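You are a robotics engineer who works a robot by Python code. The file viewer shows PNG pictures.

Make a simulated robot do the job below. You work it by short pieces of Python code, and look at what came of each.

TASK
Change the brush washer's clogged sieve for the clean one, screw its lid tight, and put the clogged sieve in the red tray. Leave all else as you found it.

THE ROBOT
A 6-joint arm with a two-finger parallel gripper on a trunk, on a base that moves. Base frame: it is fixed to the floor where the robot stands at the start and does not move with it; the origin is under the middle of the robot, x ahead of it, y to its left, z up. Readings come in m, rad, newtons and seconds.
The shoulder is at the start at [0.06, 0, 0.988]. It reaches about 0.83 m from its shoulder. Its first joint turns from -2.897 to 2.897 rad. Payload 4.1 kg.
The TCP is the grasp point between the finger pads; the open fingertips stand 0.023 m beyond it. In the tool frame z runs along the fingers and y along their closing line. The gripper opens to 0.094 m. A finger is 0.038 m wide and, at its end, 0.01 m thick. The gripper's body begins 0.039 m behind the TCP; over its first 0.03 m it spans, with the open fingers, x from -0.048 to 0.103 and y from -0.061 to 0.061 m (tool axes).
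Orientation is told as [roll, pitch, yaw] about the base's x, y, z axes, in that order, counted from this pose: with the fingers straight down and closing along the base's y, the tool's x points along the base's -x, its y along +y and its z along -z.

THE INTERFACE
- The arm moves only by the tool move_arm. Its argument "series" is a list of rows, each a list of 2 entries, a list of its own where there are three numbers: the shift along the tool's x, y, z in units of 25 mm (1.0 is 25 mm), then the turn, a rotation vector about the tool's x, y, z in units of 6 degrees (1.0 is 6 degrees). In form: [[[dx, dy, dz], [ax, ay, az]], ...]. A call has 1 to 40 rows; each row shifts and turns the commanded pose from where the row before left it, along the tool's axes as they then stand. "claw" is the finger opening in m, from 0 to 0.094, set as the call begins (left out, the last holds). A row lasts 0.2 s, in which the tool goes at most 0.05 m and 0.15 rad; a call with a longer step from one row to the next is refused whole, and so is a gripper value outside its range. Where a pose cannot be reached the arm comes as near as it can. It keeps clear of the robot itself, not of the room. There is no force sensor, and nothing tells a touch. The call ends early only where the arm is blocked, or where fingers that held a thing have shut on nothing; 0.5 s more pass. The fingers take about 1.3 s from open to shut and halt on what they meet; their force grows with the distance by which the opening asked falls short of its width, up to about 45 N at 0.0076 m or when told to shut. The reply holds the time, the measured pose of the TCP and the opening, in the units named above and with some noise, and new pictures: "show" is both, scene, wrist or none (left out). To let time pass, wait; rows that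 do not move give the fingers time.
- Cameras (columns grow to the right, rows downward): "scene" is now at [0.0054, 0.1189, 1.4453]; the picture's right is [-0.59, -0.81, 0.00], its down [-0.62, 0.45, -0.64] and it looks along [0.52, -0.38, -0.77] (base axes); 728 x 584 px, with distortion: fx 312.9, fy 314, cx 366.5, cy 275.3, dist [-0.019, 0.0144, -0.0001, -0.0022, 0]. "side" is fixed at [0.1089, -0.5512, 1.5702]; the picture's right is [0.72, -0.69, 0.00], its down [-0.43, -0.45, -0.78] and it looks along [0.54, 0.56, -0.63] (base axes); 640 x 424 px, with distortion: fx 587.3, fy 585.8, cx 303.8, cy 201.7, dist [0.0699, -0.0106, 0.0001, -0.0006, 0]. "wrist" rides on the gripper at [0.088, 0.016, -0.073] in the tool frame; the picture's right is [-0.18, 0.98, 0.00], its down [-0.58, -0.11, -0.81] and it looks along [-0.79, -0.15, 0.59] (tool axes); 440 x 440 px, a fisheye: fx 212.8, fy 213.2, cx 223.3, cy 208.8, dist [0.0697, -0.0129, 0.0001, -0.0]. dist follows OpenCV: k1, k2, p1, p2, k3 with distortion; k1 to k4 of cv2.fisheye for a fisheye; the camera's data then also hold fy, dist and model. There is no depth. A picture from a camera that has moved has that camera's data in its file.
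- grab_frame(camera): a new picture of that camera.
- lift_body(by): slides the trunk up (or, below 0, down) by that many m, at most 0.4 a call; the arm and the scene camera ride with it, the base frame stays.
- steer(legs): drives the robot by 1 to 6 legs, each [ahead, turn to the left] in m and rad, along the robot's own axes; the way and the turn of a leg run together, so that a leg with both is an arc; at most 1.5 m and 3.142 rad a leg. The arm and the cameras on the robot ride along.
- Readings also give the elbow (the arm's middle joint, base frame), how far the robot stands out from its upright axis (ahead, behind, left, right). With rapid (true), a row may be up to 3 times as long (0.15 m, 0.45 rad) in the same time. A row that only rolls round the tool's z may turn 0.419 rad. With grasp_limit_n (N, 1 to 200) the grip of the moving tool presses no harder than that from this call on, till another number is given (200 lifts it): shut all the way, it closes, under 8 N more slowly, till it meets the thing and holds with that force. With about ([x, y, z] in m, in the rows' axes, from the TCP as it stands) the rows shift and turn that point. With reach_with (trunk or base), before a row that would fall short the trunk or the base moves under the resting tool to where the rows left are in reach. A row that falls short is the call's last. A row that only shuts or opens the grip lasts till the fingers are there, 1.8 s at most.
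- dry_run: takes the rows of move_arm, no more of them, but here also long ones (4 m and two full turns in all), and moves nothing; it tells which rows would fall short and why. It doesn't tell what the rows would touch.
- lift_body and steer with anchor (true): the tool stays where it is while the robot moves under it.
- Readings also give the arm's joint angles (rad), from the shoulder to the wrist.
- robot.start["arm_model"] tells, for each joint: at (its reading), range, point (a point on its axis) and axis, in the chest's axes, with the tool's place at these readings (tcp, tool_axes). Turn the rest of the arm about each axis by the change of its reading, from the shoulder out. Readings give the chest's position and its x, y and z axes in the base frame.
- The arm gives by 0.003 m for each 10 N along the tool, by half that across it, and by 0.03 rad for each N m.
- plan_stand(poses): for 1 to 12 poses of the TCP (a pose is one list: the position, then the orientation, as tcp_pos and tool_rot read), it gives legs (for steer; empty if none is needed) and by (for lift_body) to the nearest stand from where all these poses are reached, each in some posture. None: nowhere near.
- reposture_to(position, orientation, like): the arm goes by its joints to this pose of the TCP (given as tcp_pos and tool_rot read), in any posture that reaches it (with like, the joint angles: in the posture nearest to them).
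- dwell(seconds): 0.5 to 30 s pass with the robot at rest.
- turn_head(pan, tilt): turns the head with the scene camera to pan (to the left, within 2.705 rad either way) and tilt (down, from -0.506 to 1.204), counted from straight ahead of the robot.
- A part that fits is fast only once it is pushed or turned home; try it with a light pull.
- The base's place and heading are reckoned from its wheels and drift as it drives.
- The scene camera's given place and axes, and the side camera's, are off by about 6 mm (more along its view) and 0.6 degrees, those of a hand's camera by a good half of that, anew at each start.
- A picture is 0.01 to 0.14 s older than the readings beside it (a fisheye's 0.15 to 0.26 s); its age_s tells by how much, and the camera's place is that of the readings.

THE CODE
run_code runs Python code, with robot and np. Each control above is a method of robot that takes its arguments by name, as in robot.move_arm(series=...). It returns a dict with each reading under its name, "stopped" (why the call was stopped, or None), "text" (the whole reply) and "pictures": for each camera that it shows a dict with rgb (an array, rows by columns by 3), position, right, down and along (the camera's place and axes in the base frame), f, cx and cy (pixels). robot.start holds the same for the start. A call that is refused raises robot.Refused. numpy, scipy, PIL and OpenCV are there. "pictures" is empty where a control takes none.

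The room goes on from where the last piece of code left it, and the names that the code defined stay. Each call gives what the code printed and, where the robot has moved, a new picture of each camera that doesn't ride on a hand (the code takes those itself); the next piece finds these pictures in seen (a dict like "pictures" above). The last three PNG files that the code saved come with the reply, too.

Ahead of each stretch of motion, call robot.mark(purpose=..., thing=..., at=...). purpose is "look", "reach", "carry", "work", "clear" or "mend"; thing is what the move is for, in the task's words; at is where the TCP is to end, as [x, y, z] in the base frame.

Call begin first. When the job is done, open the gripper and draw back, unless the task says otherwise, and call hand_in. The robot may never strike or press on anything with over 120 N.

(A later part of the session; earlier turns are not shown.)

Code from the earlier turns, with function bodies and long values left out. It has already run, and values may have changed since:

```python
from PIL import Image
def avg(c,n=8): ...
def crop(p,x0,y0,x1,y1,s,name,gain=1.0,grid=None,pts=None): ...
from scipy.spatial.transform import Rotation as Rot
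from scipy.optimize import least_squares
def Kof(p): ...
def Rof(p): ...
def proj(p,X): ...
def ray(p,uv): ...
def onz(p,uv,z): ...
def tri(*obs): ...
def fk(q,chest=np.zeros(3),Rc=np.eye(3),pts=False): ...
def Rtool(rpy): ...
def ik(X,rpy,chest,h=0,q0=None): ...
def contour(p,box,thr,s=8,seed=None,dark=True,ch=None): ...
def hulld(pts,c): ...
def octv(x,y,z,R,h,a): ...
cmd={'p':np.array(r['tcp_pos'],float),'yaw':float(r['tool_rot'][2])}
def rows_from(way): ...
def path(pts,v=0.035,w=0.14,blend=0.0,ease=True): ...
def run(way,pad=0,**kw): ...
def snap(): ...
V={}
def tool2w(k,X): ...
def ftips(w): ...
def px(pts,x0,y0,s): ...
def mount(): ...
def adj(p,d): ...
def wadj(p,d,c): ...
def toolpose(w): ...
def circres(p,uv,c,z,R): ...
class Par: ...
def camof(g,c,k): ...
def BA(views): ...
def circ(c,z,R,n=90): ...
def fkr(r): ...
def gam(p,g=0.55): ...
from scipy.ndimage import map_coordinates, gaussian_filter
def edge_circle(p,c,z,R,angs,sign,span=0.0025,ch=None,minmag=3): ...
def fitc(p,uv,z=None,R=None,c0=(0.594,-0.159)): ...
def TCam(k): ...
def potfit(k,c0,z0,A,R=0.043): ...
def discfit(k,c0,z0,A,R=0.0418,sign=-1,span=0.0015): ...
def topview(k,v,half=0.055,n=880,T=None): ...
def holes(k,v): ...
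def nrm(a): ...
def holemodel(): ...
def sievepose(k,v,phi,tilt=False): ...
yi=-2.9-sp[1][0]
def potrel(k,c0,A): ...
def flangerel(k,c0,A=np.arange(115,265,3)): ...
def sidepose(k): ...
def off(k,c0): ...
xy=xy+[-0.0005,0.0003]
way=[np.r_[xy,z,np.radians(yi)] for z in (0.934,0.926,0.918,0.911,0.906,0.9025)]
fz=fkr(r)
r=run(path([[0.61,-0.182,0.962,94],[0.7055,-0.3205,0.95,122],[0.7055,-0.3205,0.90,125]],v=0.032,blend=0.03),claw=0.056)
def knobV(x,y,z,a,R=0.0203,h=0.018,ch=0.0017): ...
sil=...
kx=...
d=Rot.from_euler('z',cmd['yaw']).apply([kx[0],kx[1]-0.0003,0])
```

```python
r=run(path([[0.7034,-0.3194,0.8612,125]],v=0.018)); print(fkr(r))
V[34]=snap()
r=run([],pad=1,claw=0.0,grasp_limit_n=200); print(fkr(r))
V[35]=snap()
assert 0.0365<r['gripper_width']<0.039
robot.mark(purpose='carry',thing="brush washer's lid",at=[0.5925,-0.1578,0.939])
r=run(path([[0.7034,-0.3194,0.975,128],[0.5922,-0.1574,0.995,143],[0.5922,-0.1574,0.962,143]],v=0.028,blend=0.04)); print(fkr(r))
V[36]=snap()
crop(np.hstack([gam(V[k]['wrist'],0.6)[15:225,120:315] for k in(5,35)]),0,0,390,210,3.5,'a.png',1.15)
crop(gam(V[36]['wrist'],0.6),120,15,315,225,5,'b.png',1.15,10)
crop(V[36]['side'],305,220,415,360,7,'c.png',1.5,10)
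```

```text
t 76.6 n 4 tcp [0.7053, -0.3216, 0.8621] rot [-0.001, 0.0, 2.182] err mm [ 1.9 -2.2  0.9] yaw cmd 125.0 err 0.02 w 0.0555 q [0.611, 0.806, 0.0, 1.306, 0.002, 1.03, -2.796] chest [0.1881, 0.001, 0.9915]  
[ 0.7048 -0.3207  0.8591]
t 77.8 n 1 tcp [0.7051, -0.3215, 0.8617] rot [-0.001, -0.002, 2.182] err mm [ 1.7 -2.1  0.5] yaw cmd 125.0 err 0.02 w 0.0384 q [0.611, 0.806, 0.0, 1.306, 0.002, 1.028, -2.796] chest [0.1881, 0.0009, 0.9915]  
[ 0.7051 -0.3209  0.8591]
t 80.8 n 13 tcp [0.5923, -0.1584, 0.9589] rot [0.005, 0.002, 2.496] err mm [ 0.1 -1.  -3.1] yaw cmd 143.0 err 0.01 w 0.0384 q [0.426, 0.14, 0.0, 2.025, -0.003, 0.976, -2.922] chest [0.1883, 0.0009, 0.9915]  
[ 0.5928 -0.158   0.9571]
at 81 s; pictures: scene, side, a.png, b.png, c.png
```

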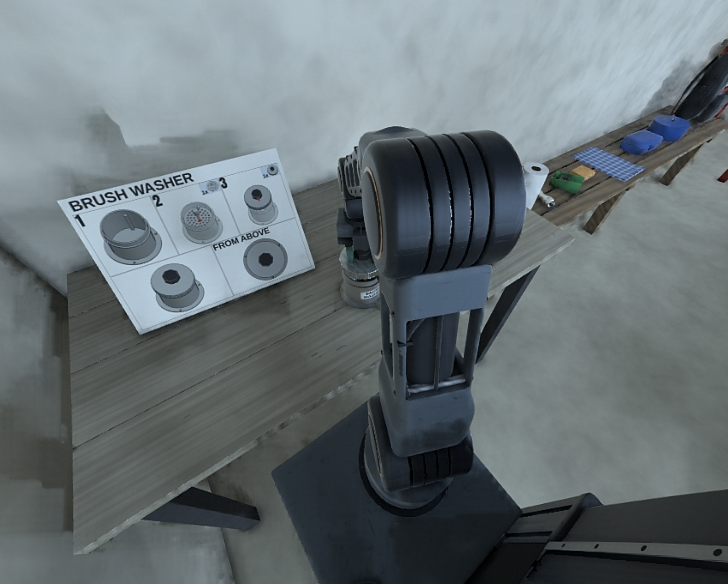

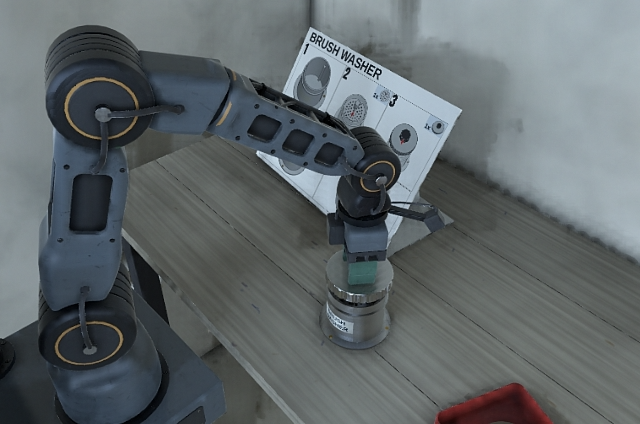

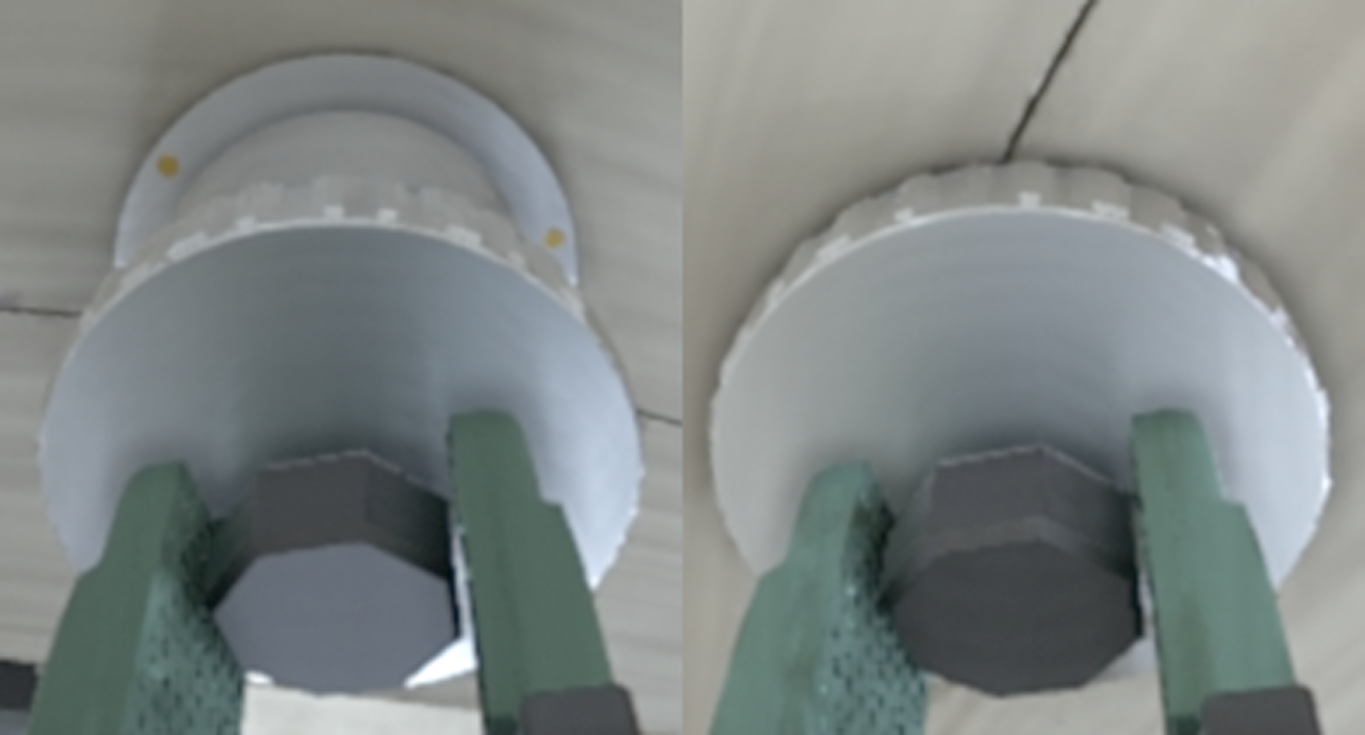

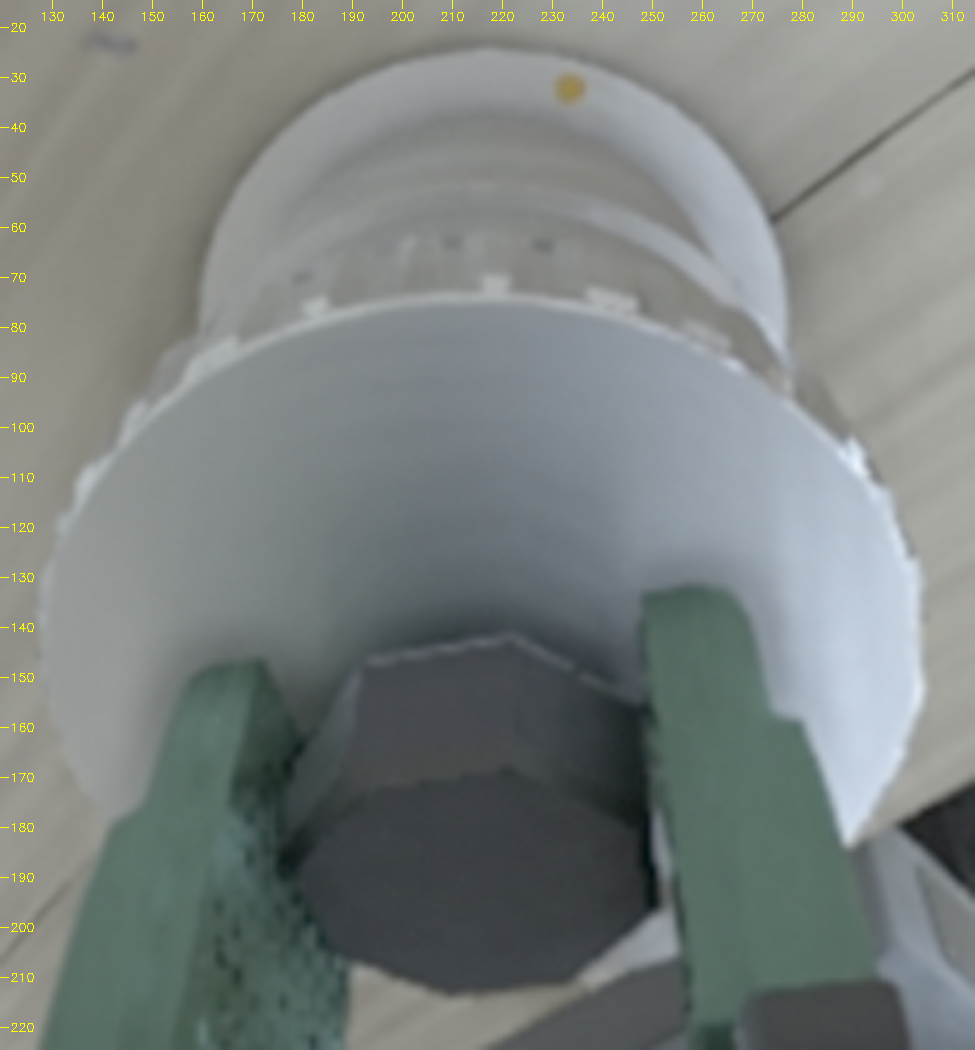

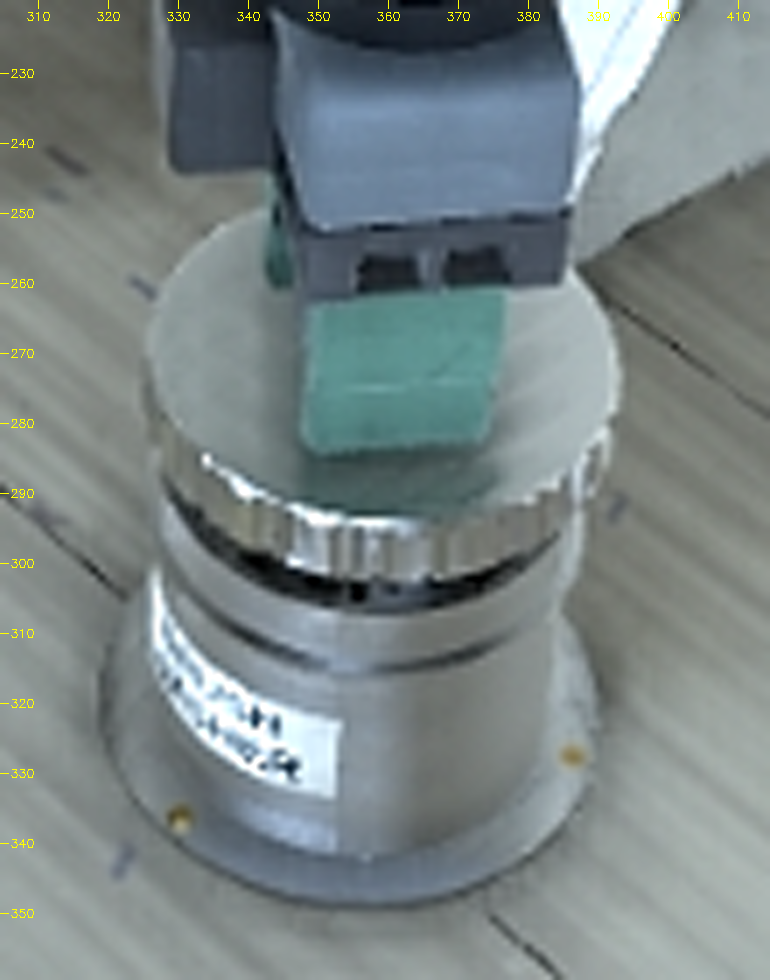

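```python
def lidfit(k):
    T=TCam(k); A=np.arange(105,275,3); v=np.array([-0.001,0.0002,-0.025])
    for it in range(2):
        e=edge_circle(T,v,v[2],0.0496,A,1,0.0015,minmag=2)
        s=least_squares(lambda v:circres(T,e,v[:2],v[2],0.0496),v,loss='soft_l1',f_scale=0.2,x_scale=1e-3); v=s.x
    return v,round(float(np.median(abs(s.fun))),2),len(e)
for k in(6,7,9,10,36): print(k,'lid',lidfit(k),'flange',flangerel(k,(0,0)),'fk',fkr(V[k]['r']))
print(lidfit(35))
```

```text
6 lid (array([-0.    ,  0.0005, -0.0239]), 0.18, 50) flange (array([ 0.0014, -0.0003, -0.1119]), 0.05, 47) fk [ 0.5931 -0.1585  0.9308]
7 lid (array([ 0.0003,  0.    , -0.0254]), 0.13, 44) flange (array([ 0.0013, -0.0004, -0.1141]), 0.06, 48) fk [ 0.593  -0.1589  0.933 ]
9 lid (array([-0.0009,  0.0004, -0.0266]), 0.19, 45) flange (array([-0.0004,  0.0002, -0.1147]), 0.08, 46) fk [ 0.5934 -0.1594  0.9336]
10 lid (array([-0.0015,  0.0002, -0.0251]), 0.09, 43) flange (array([-0.0011, -0.0002, -0.1167]), 0.07, 47) fk [ 0.5922 -0.1586  0.9356]
36 lid (array([-0.0022,  0.0002, -0.0231]), 0.1, 41) flange (array([-0.0002, -0.0004, -0.1382]), 0.14, 48) fk [ 0.5928 -0.158   0.9571]
(array([-0.0019,  0.0002, -0.0239]), 0.17, 43)
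at 81 s; pictures: none, as the robot has not moved
```

```python
CC=np.array([0.5927,-0.1579]); ecc=0.0012
def onaxis(y,z,e=None):
    e=ecc if e is None else e; a=np.radians(y); return np.r_[CC+e*np.array([np.cos(a),np.sin(a)]),z,a]
r=run([onaxis(143,z) for z in (0.958,0.952,0.946)]); fz=fkr(r); print(fz,'lag',(fz[2]+0.0045-0.946)*1000)
if fz[2]+0.0045-0.946<0.0025:
    r=run([onaxis(143,z) for z in (0.942,0.9385,0.9355)]); fz=fkr(r); print(fz,'lag',(fz[2]+0.0045-0.9355)*1000)
V[37]=snap(); print(lidfit(37),flangerel(37,(0,0)))
crop(np.hstack([gam(V[k]['wrist'],0.6)[15:225,120:315] for k in(10,37)]),0,0,390,210,3.5,'a.png',1.15)
crop(np.hstack([V[k]['side']['rgbf'][245:355,312:402] for k in(10,37)]),0,0,180,110,7,'c.png',1.5)
```

```text
t 81.8 n 3 tcp [0.5916, -0.1576, 0.9454] rot [0.005, 0.002, 2.496] err mm [-0.1 -0.4 -0.6] yaw cmd 143.0 err 0.01 w 0.0384 q [0.426, 0.162, 0.0, 2.047, -0.003, 0.93, -2.922] chest [0.1881, 0.001, 0.9915]  
[ 0.5926 -0.1579  0.9423] lag 0.7880421033310547
t 82.6 n 3 tcp [0.5915, -0.157, 0.9361] rot [0.006, 0.002, 2.496] err mm [-0.2  0.2  0.6] yaw cmd 143.0 err 0.01 w 0.0384 q [0.424, 0.178, 0.0, 2.058, -0.007, 0.906, -2.918] chest [0.188, 0.0008, 0.9913]  
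[ 0.5923 -0.1576  0.933 ] lag 2.048084563126218
(array([-0.0019,  0.0002, -0.0242]), 0.1, 38) (array([-0.0008, -0.0002, -0.1141]), 0.09, 48)
at 83 s; pictures: scene, side, a.png, c.png
```

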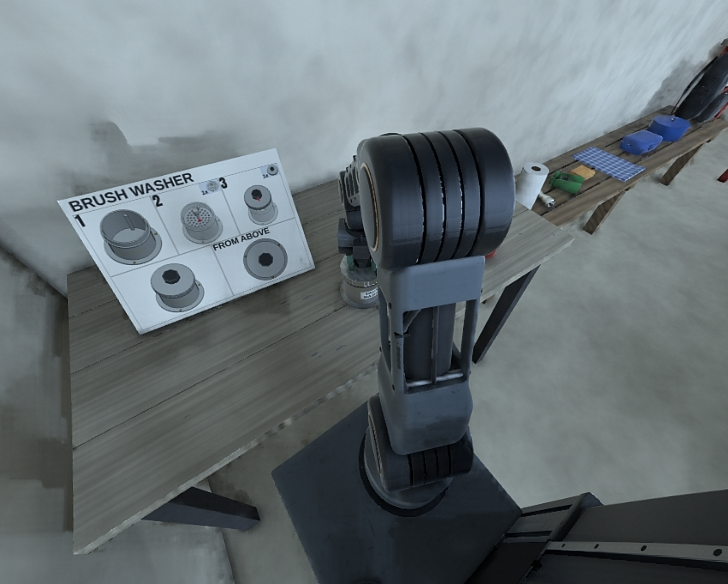

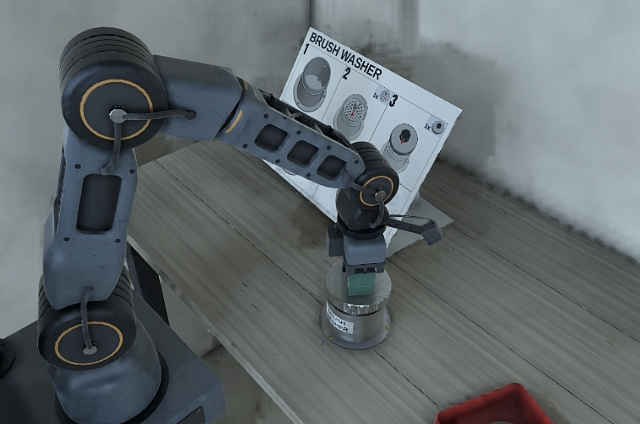

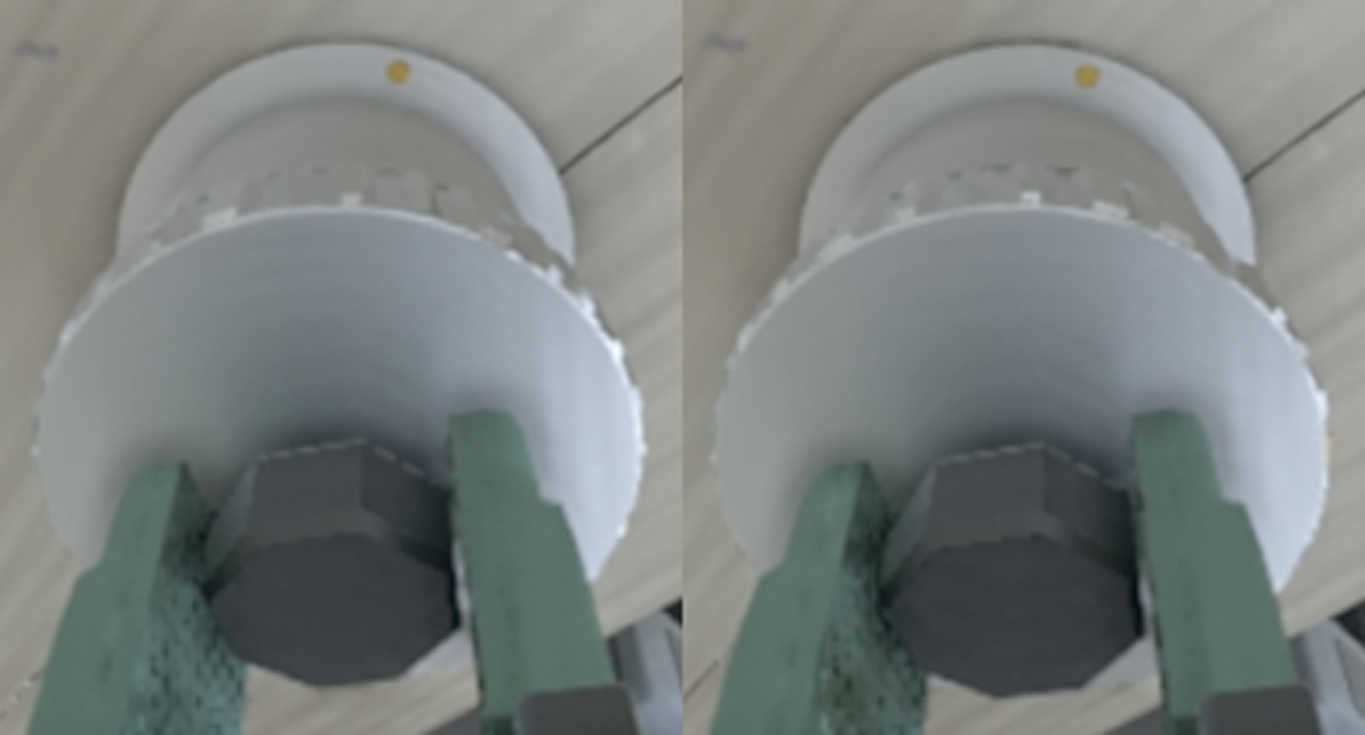

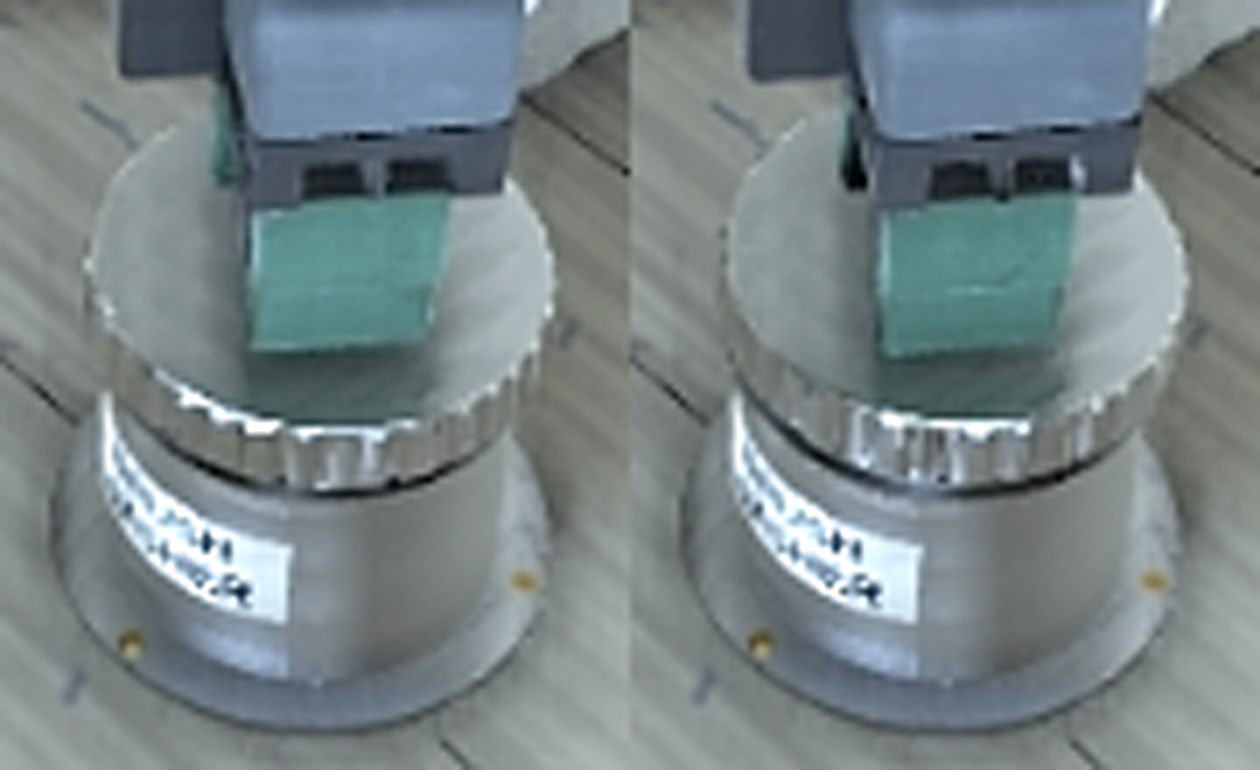

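```python
robot.mark(purpose='work',thing="brush washer's lid",at=[0.5927,-0.1579,0.932])
def screw(y1,z1,e=None,w=8.45):
    y0=np.degrees(cmd['yaw']);z0=cmd['p'][2]; n=int(np.ceil(abs(y1-y0)/w+1)); wt=np.ones(n); wt[0]=wt[-1]=.5; t=np.cumsum(wt)/wt.sum()
    r=run([onaxis(y0+(y1-y0)*s,z0+(z1-z0)*s,e) for s in t]); q=r['joint angles']
    lag=np.degrees(-q[0]-q[6])-y1; print('fk',fkr(r),'yaw lag',lag); return r,lag
r,lag=screw(-105,0.9325)
V[38]=snap(); print(lidfit(38),flangerel(38,(0,0)))
if abs(lag)<1 and not r['stopped'] and r['gripper_width']<0.0388:
    r,lag=screw(-192,0.932)
V[39]=snap(); print(lidfit(39),flangerel(39,(0,0)))
crop(np.hstack([gam(V[k]['wrist'],0.6)[15:225,120:315] for k in(38,39)]),0,0,390,210,3.5,'a.png',1.15)
crop(np.hstack([V[k]['side']['rgbf'][245:355,312:402] for k in(5,39)]),0,0,180,110,7,'c.png',1.5)
```

```text
t 89.2 n 31 tcp [0.5919, -0.1597, 0.9344] rot [0.003, -0.001, -1.838] err mm [-0.5 -0.6  1.9] yaw cmd -105.0 err -0.31 w 0.0384 q [0.435, 0.185, 0.0, 2.054, 0.002, 0.897, 1.4] chest [0.188, 0.0008, 0.9913]  
fk [ 0.5934 -0.1612  0.9315] yaw lag -0.13775540650605933
(array([-0.0017,  0.0003, -0.0242]), 0.18, 49) (array([-0.0011, -0.0008, -0.1126]), 0.07, 47)
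t 91.8 n 12 tcp [0.5918, -0.1579, 0.9329] rot [0.006, -0.002, 2.927] err mm [ 0.3 -0.2  0.9] yaw cmd -192.0 err -0.30 w 0.0384 q [0.428, 0.183, 0.0, 2.061, -0.007, 0.899, 2.929] chest [0.1881, 0.0007, 0.9912]  
fk [ 0.5916 -0.1588  0.9303] yaw lag -0.34193182541733336
(array([-0.0019,  0.    , -0.0242]), 0.12, 37) (array([-0.0013, -0.0008, -0.1114]), 0.13, 48)
at 92 s; pictures: scene, side, a.png, c.png
```

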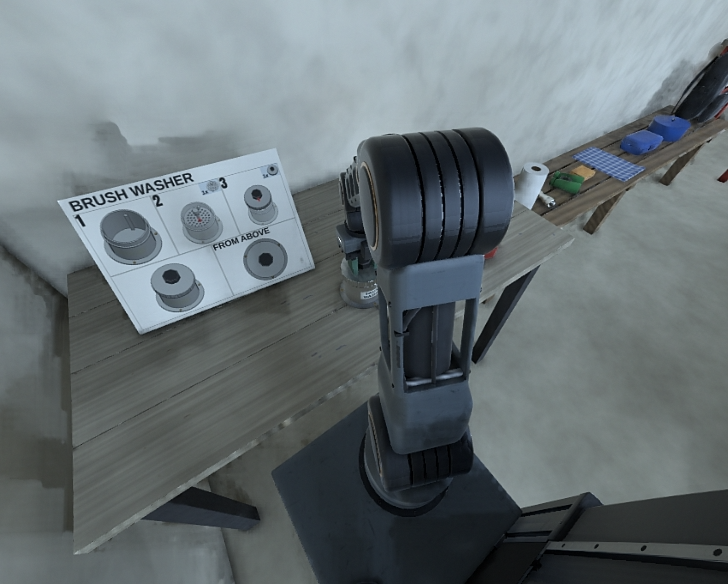

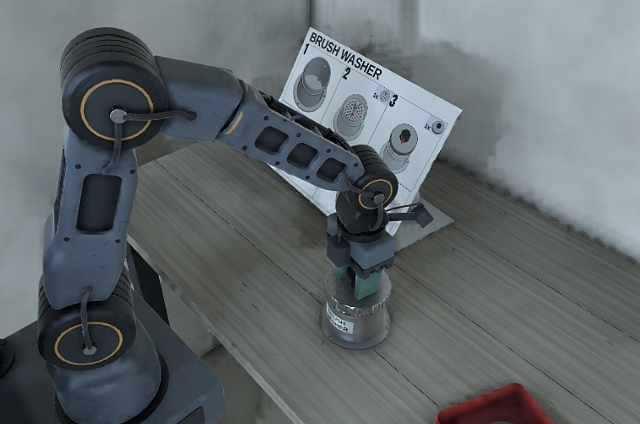

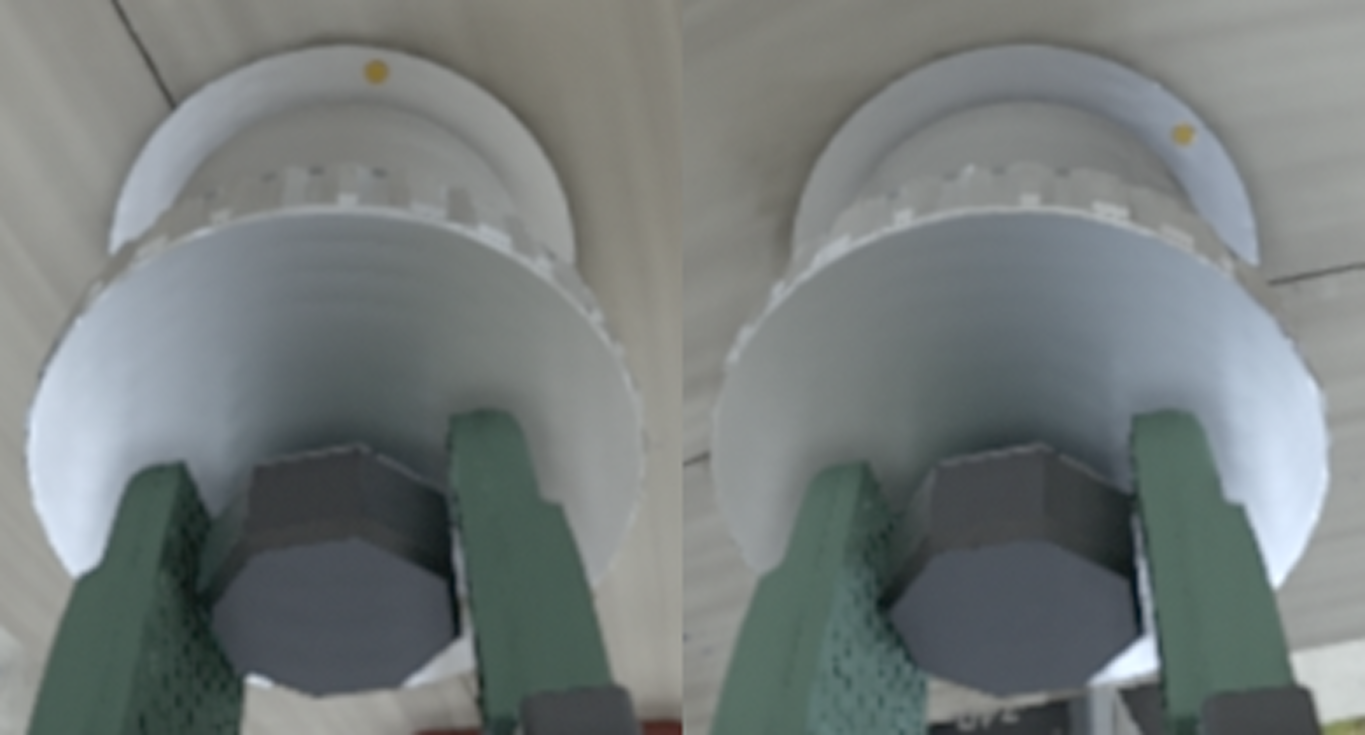

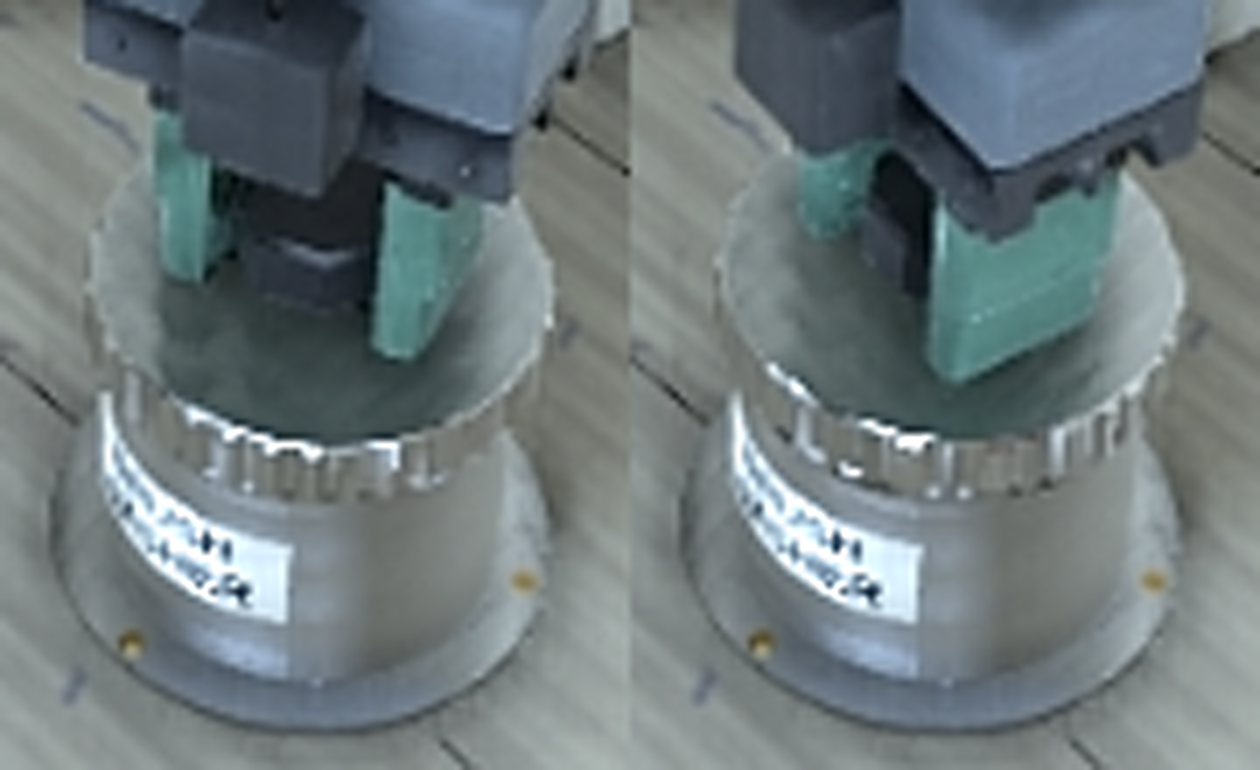

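```python
robot.mark(purpose='reach',thing="brush washer's lid",at=[0.5925,-0.1577,0.9362])
CC=np.array([0.5925,-0.1577])
w0=np.r_[cmd['p'],cmd['yaw']]
ys=np.r_[-189,-176,np.linspace(-155,103,13),116,123]
r=run([w0]+[onaxis(y,0.9362,0) for y in ys],claw=0.056); print(fkr(r))
V[40]=snap(); print(lidfit(40),flangerel(40,(0,0)))
r=run([],pad=1,claw=0.0); print(fkr(r))
V[41]=snap(); print(lidfit(41),flangerel(41,(0,0)))
assert 0.0365<r['gripper_width']<0.039
robot.mark(purpose='work',thing="brush washer's lid",at=[0.5925,-0.1577,0.934])
r,lag=screw(-66,0.934,0)
V[42]=snap(); print(lidfit(42),flangerel(42,(0,0)))
crop(np.hstack([gam(V[k]['wrist'],0.6)[15:225,120:315] for k in(41,42)]),0,0,390,210,3.5,'a.png',1.15)
crop(np.hstack([V[k]['side']['rgbf'][245:355,312:402] for k in(5,42)]),0,0,180,110,7,'c.png',1.5)
```

```text
t 96.4 n 18 tcp [0.5936, -0.1584, 0.9352] rot [-0.001, -0.004, 2.143] err mm [ 1.1 -0.7 -1. ] yaw cmd 123.0 err -0.22 w 0.0564 q [0.428, 0.183, 0.0, 2.049, 0.002, 0.913, -2.576] chest [0.1885, 0.0008, 0.9912]  
[ 0.5937 -0.1585  0.9337]
(array([-0.0001,  0.0011, -0.026 ]), 0.11, 53) (array([ 0.0007,  0.0005, -0.1148]), 0.06, 47)
t 97.6 n 1 tcp [0.5946, -0.1579, 0.9361] rot [0.0, -0.005, 2.145] err mm [ 2.1 -0.2 -0.1] yaw cmd 123.0 err -0.10 w 0.0382 q [0.428, 0.183, 0.0, 2.049, 0.0, 0.915, -2.576] chest [0.1884, 0.0006, 0.9912]  
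[ 0.5932 -0.1586  0.9337]
(array([-0.0001,  0.0002, -0.0263]), 0.15, 50) (array([ 0.0006, -0.0006, -0.1148]), 0.07, 48)
t 102.8 n 24 tcp [0.5925, -0.1582, 0.9345] rot [0.0, -0.002, -1.154] err mm [ 0.  -0.5  0.5] yaw cmd -66.0 err -0.12 w 0.0382 q [0.428, 0.182, 0.0, 2.056, -0.002, 0.901, 0.724] chest [0.1883, 0.0006, 0.9912]  
fk [ 0.5931 -0.1587  0.9321] yaw lag -0.004737999070826504
(array([ 0.    ,  0.0001, -0.0271]), 0.16, 48) (array([ 0.0007, -0.0005, -0.1132]), 0.08, 46)
at 103 s; pictures: scene, side, a.png, c.png
```

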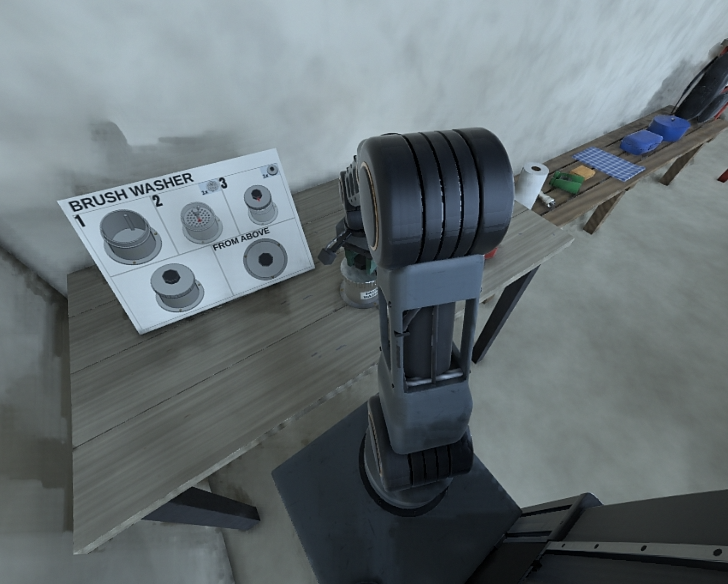

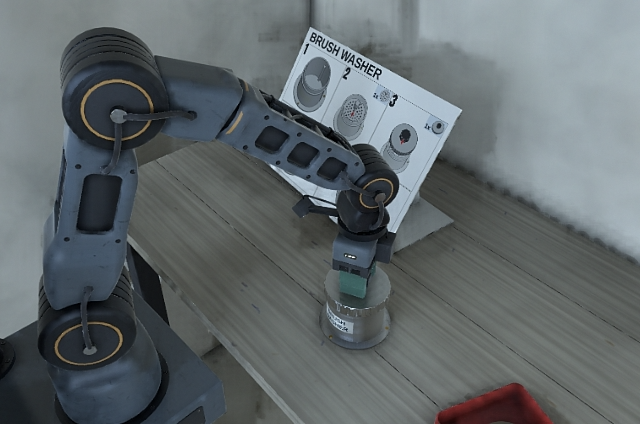

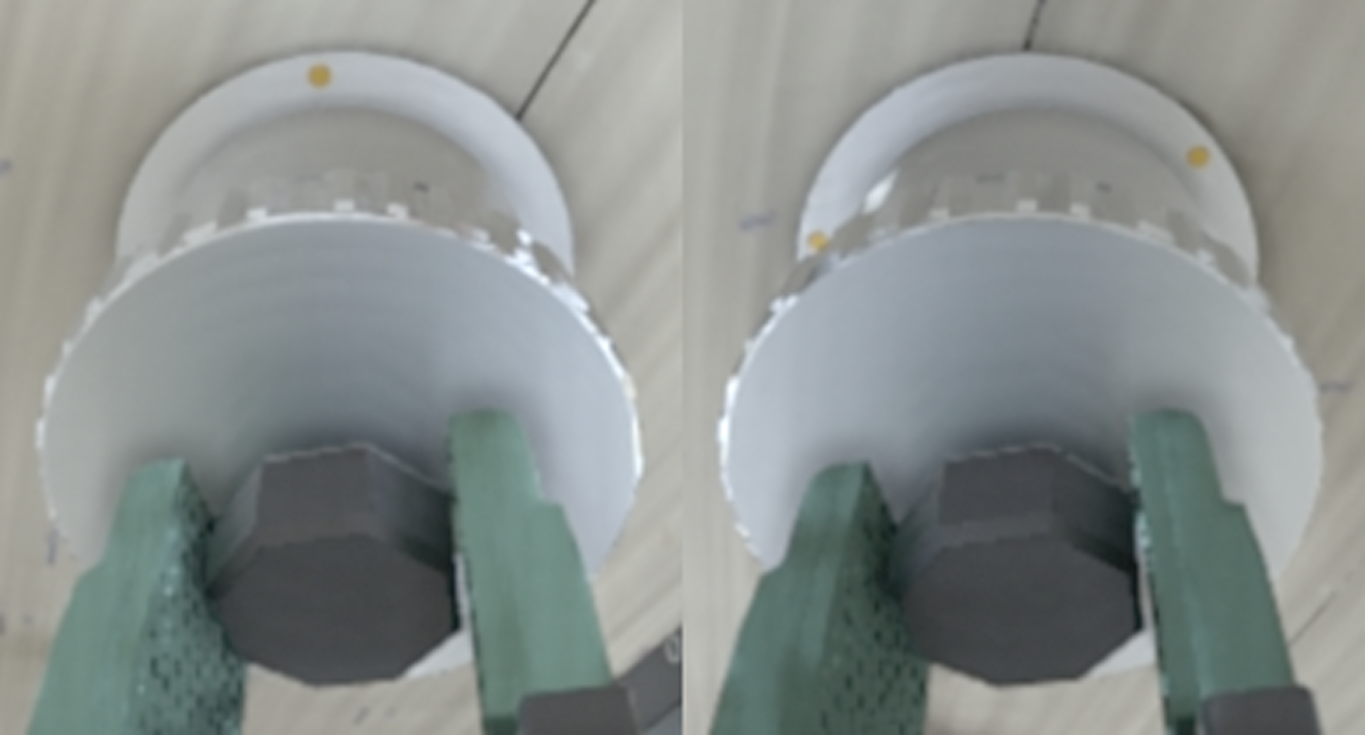

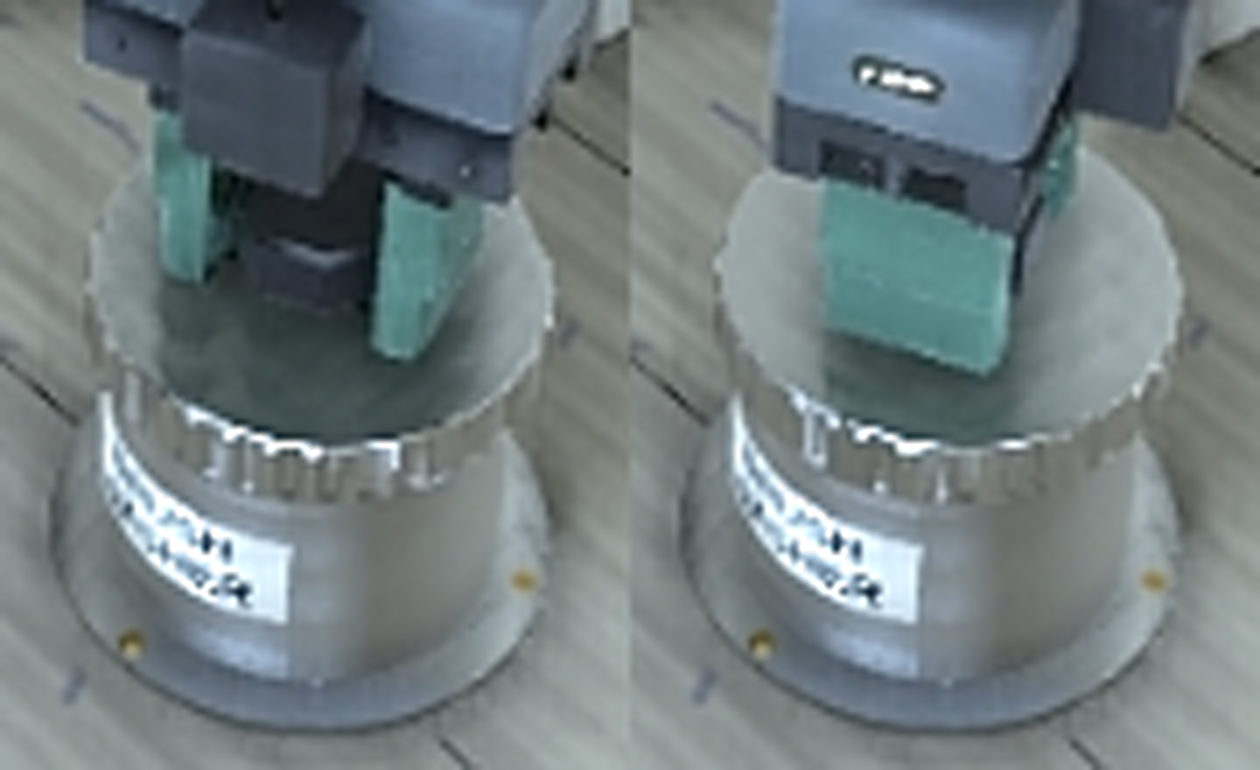

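```python
k=43
for y in (-84,-98,-112,-126,-140):
    r,lag=screw(y,0.9338,0,w=6)
    V[k]=snap(); k+=1
    if abs(lag)>0.8 or r['stopped'] or r['gripper_width']>0.0387: break
crop(np.hstack([gam(V[j]['wrist'],0.6)[15:225,120:315] for j in(42,k-1)]),0,0,390,210,3.5,'a.png',1.15)
crop(np.hstack([V[j]['side']['rgbf'][245:355,312:402] for j in(5,k-1)]),0,0,180,110,7,'c.png',1.5)
```

```text
t 104.0 n 5 tcp [0.5927, -0.1585, 0.9344] rot [0.001, -0.005, -1.436] err mm [ 0.2 -0.8  0.6] yaw cmd -84.0 err 1.72 w 0.0385 q [0.428, 0.183, 0.0, 2.054, -0.005, 0.902, 1.011] chest [0.1882, 0.0005, 0.9912]  
fk [ 0.5934 -0.1593  0.9323] yaw lag 1.5513732806745537
at 104 s; pictures: scene, side, a.png, c.png
```

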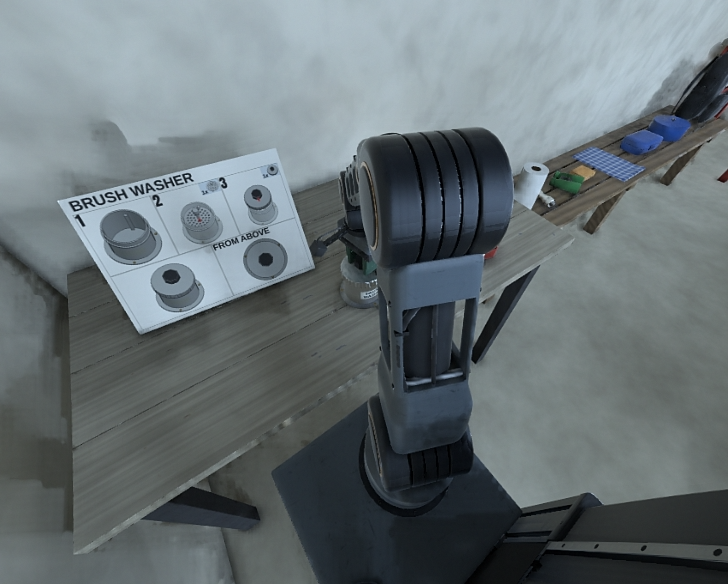

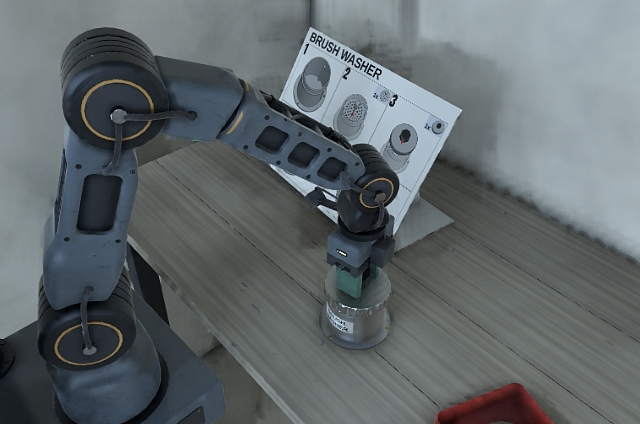

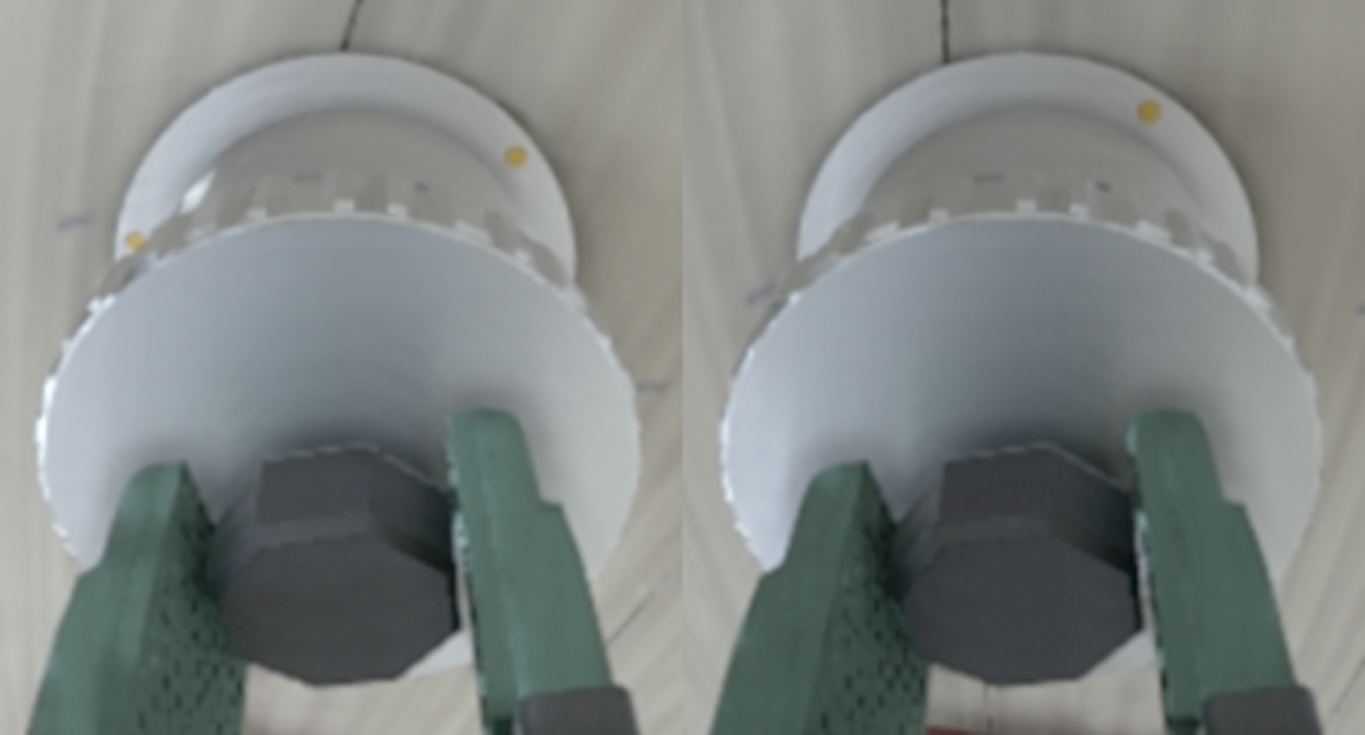

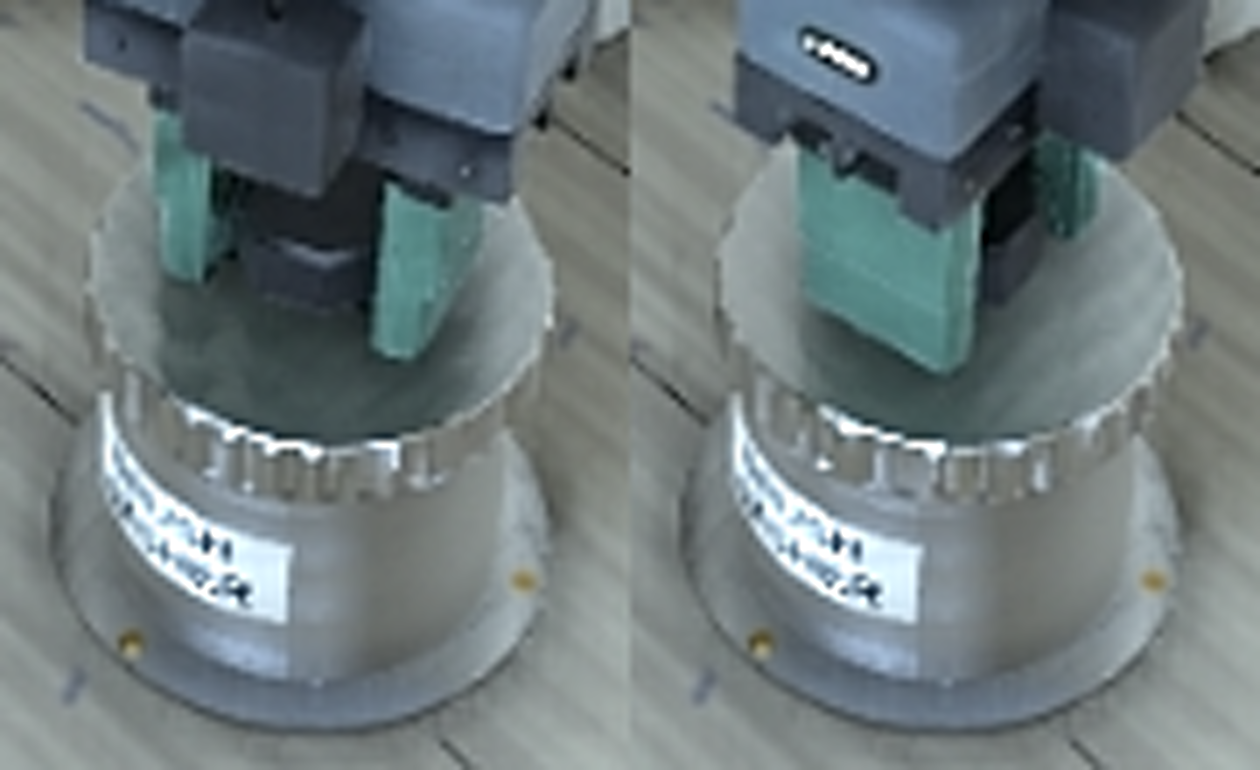

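```python
r=run([onaxis(-86,0.9338,0),onaxis(-88,0.9338,0)]); q=r['joint angles']; print('yaw',np.degrees(-q[0]-q[6]),fkr(r))
V[44]=snap()
def strip(k):
    T=TCam(k); a=np.radians(np.arange(140,240,0.1)); rows=[]
    for z in np.linspace(-0.0275,-0.043,60):
        uv=proj(T,np.c_[0.0508*np.cos(a),0.0508*np.sin(a),np.full(len(a),z)]); rows.append(map_coordinates(T['rgbf'].mean(2),uv.T[::-1],order=3))
    return np.array(rows)
S=[strip(k) for k in(42,43,44)]
Image.fromarray(np.clip(np.vstack(S)*1.7,0,255).astype(np.uint8)).save('b.png')
crop(np.hstack([gam(V[j]['wrist'],0.6)[15:225,120:315] for j in(43,44)]),0,0,390,210,3.5,'a.png',1.15)
```

```text
t 104.6 n 2 tcp [0.5925, -0.1577, 0.9344] rot [-0.001, -0.001, -1.514] err mm [0.  0.  0.6] yaw cmd -88.0 err 1.25 w 0.0388 q [0.428, 0.183, 0.0, 2.056, 0.0, 0.904, 1.084] chest [0.1884, 0.0007, 0.9912]  
yaw -86.63121862378047 [ 0.5927 -0.1582  0.9317]
at 105 s; pictures: scene, side, b.png, a.png
```

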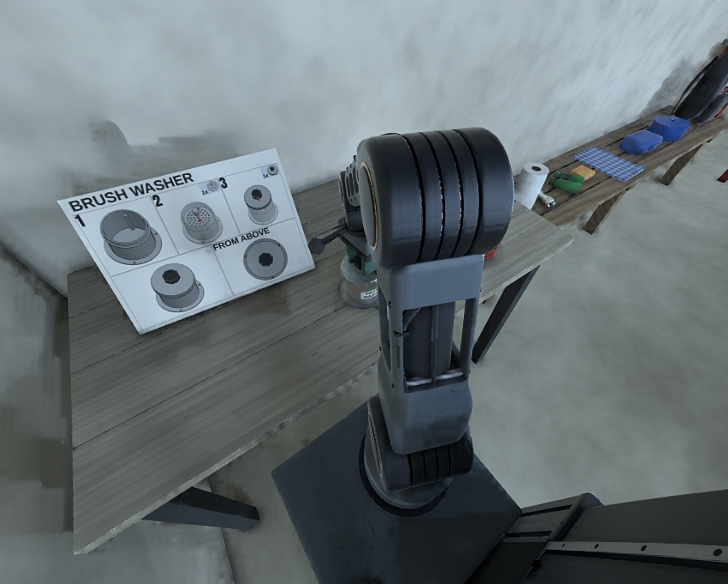

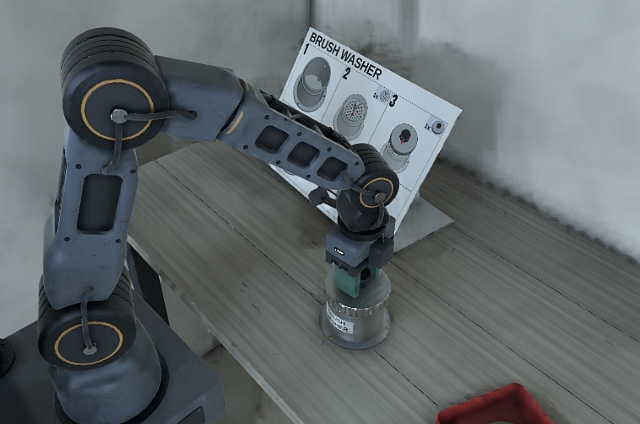

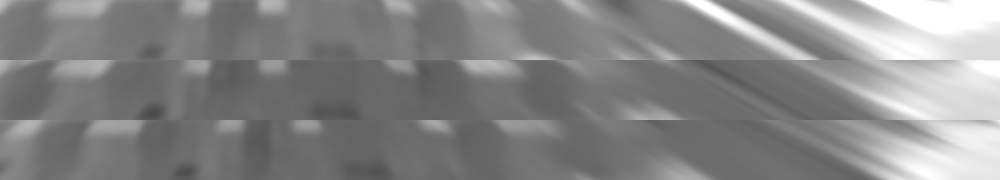

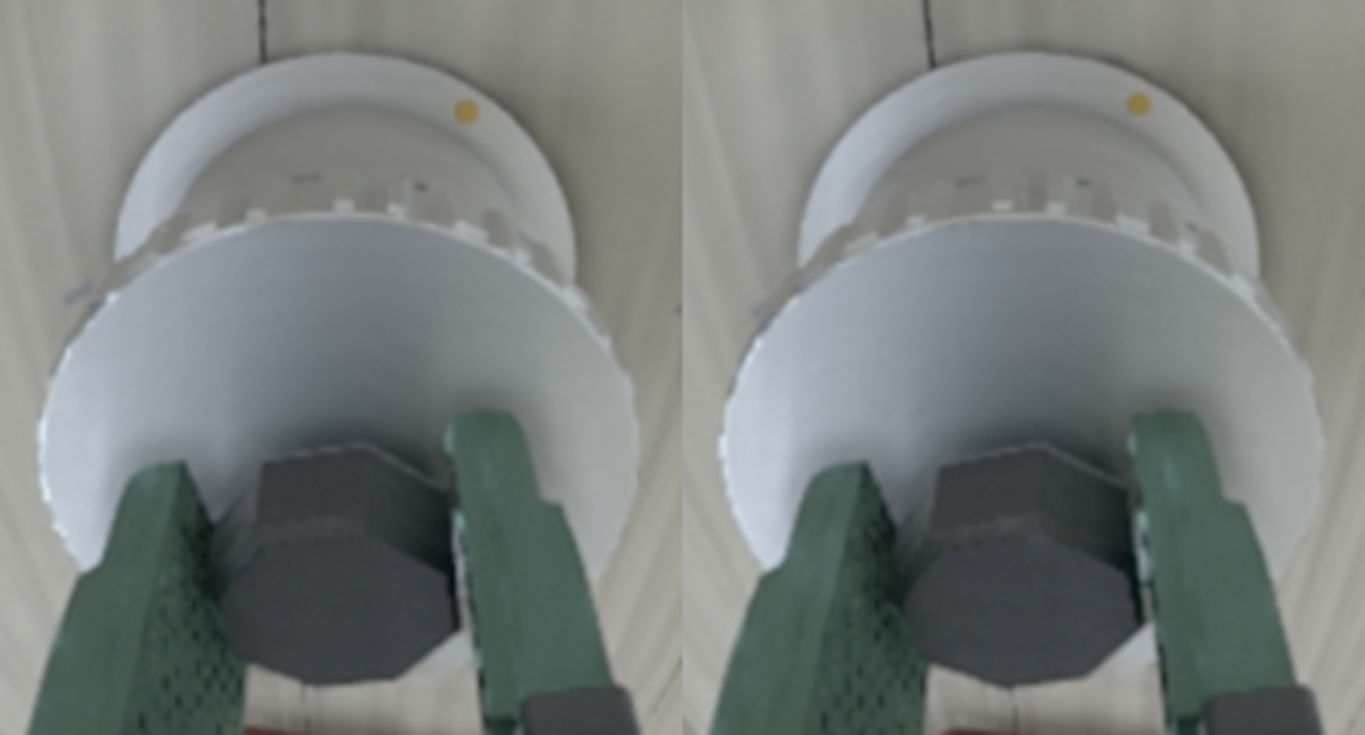

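```python
robot.mark(purpose='clear',thing="brush washer's lid",at=[0.53,-0.235,1.06])
w0=np.r_[cmd['p'],cmd['yaw']]
r=run([w0]+list(path([[*CC,1.0,-88],[0.53,-0.235,1.06,-88]],v=0.03,blend=0.025)),claw=0.094)
V[45]=snap()
crop(V[45]['wrist'],0,0,440,300,2.5,'a.png',1.4)
crop(np.hstack([V[j]['scene']['rgbf'][240:320,330:395] for j in(1,45)]),0,0,130,80,9,'b.png',1.4)
crop(np.hstack([V[j]['side']['rgbf'][245:355,312:402] for j in(0,45)]),0,0,180,110,7,'c.png',1.5)
```

```text
t 107.5 n 8 tcp [0.5305, -0.2356, 1.0614] rot [-0.001, 0.002, -1.537] err mm [ 0.5 -0.6  1.4] yaw cmd -88.0 err -0.06 w 0.0939 q [0.693, -0.002, 0.0, 1.878, 0.002, 1.269, 0.84] chest [0.1885, 0.0008, 0.9916]
at 107 s; pictures: scene, side, a.png, b.png, c.png
```

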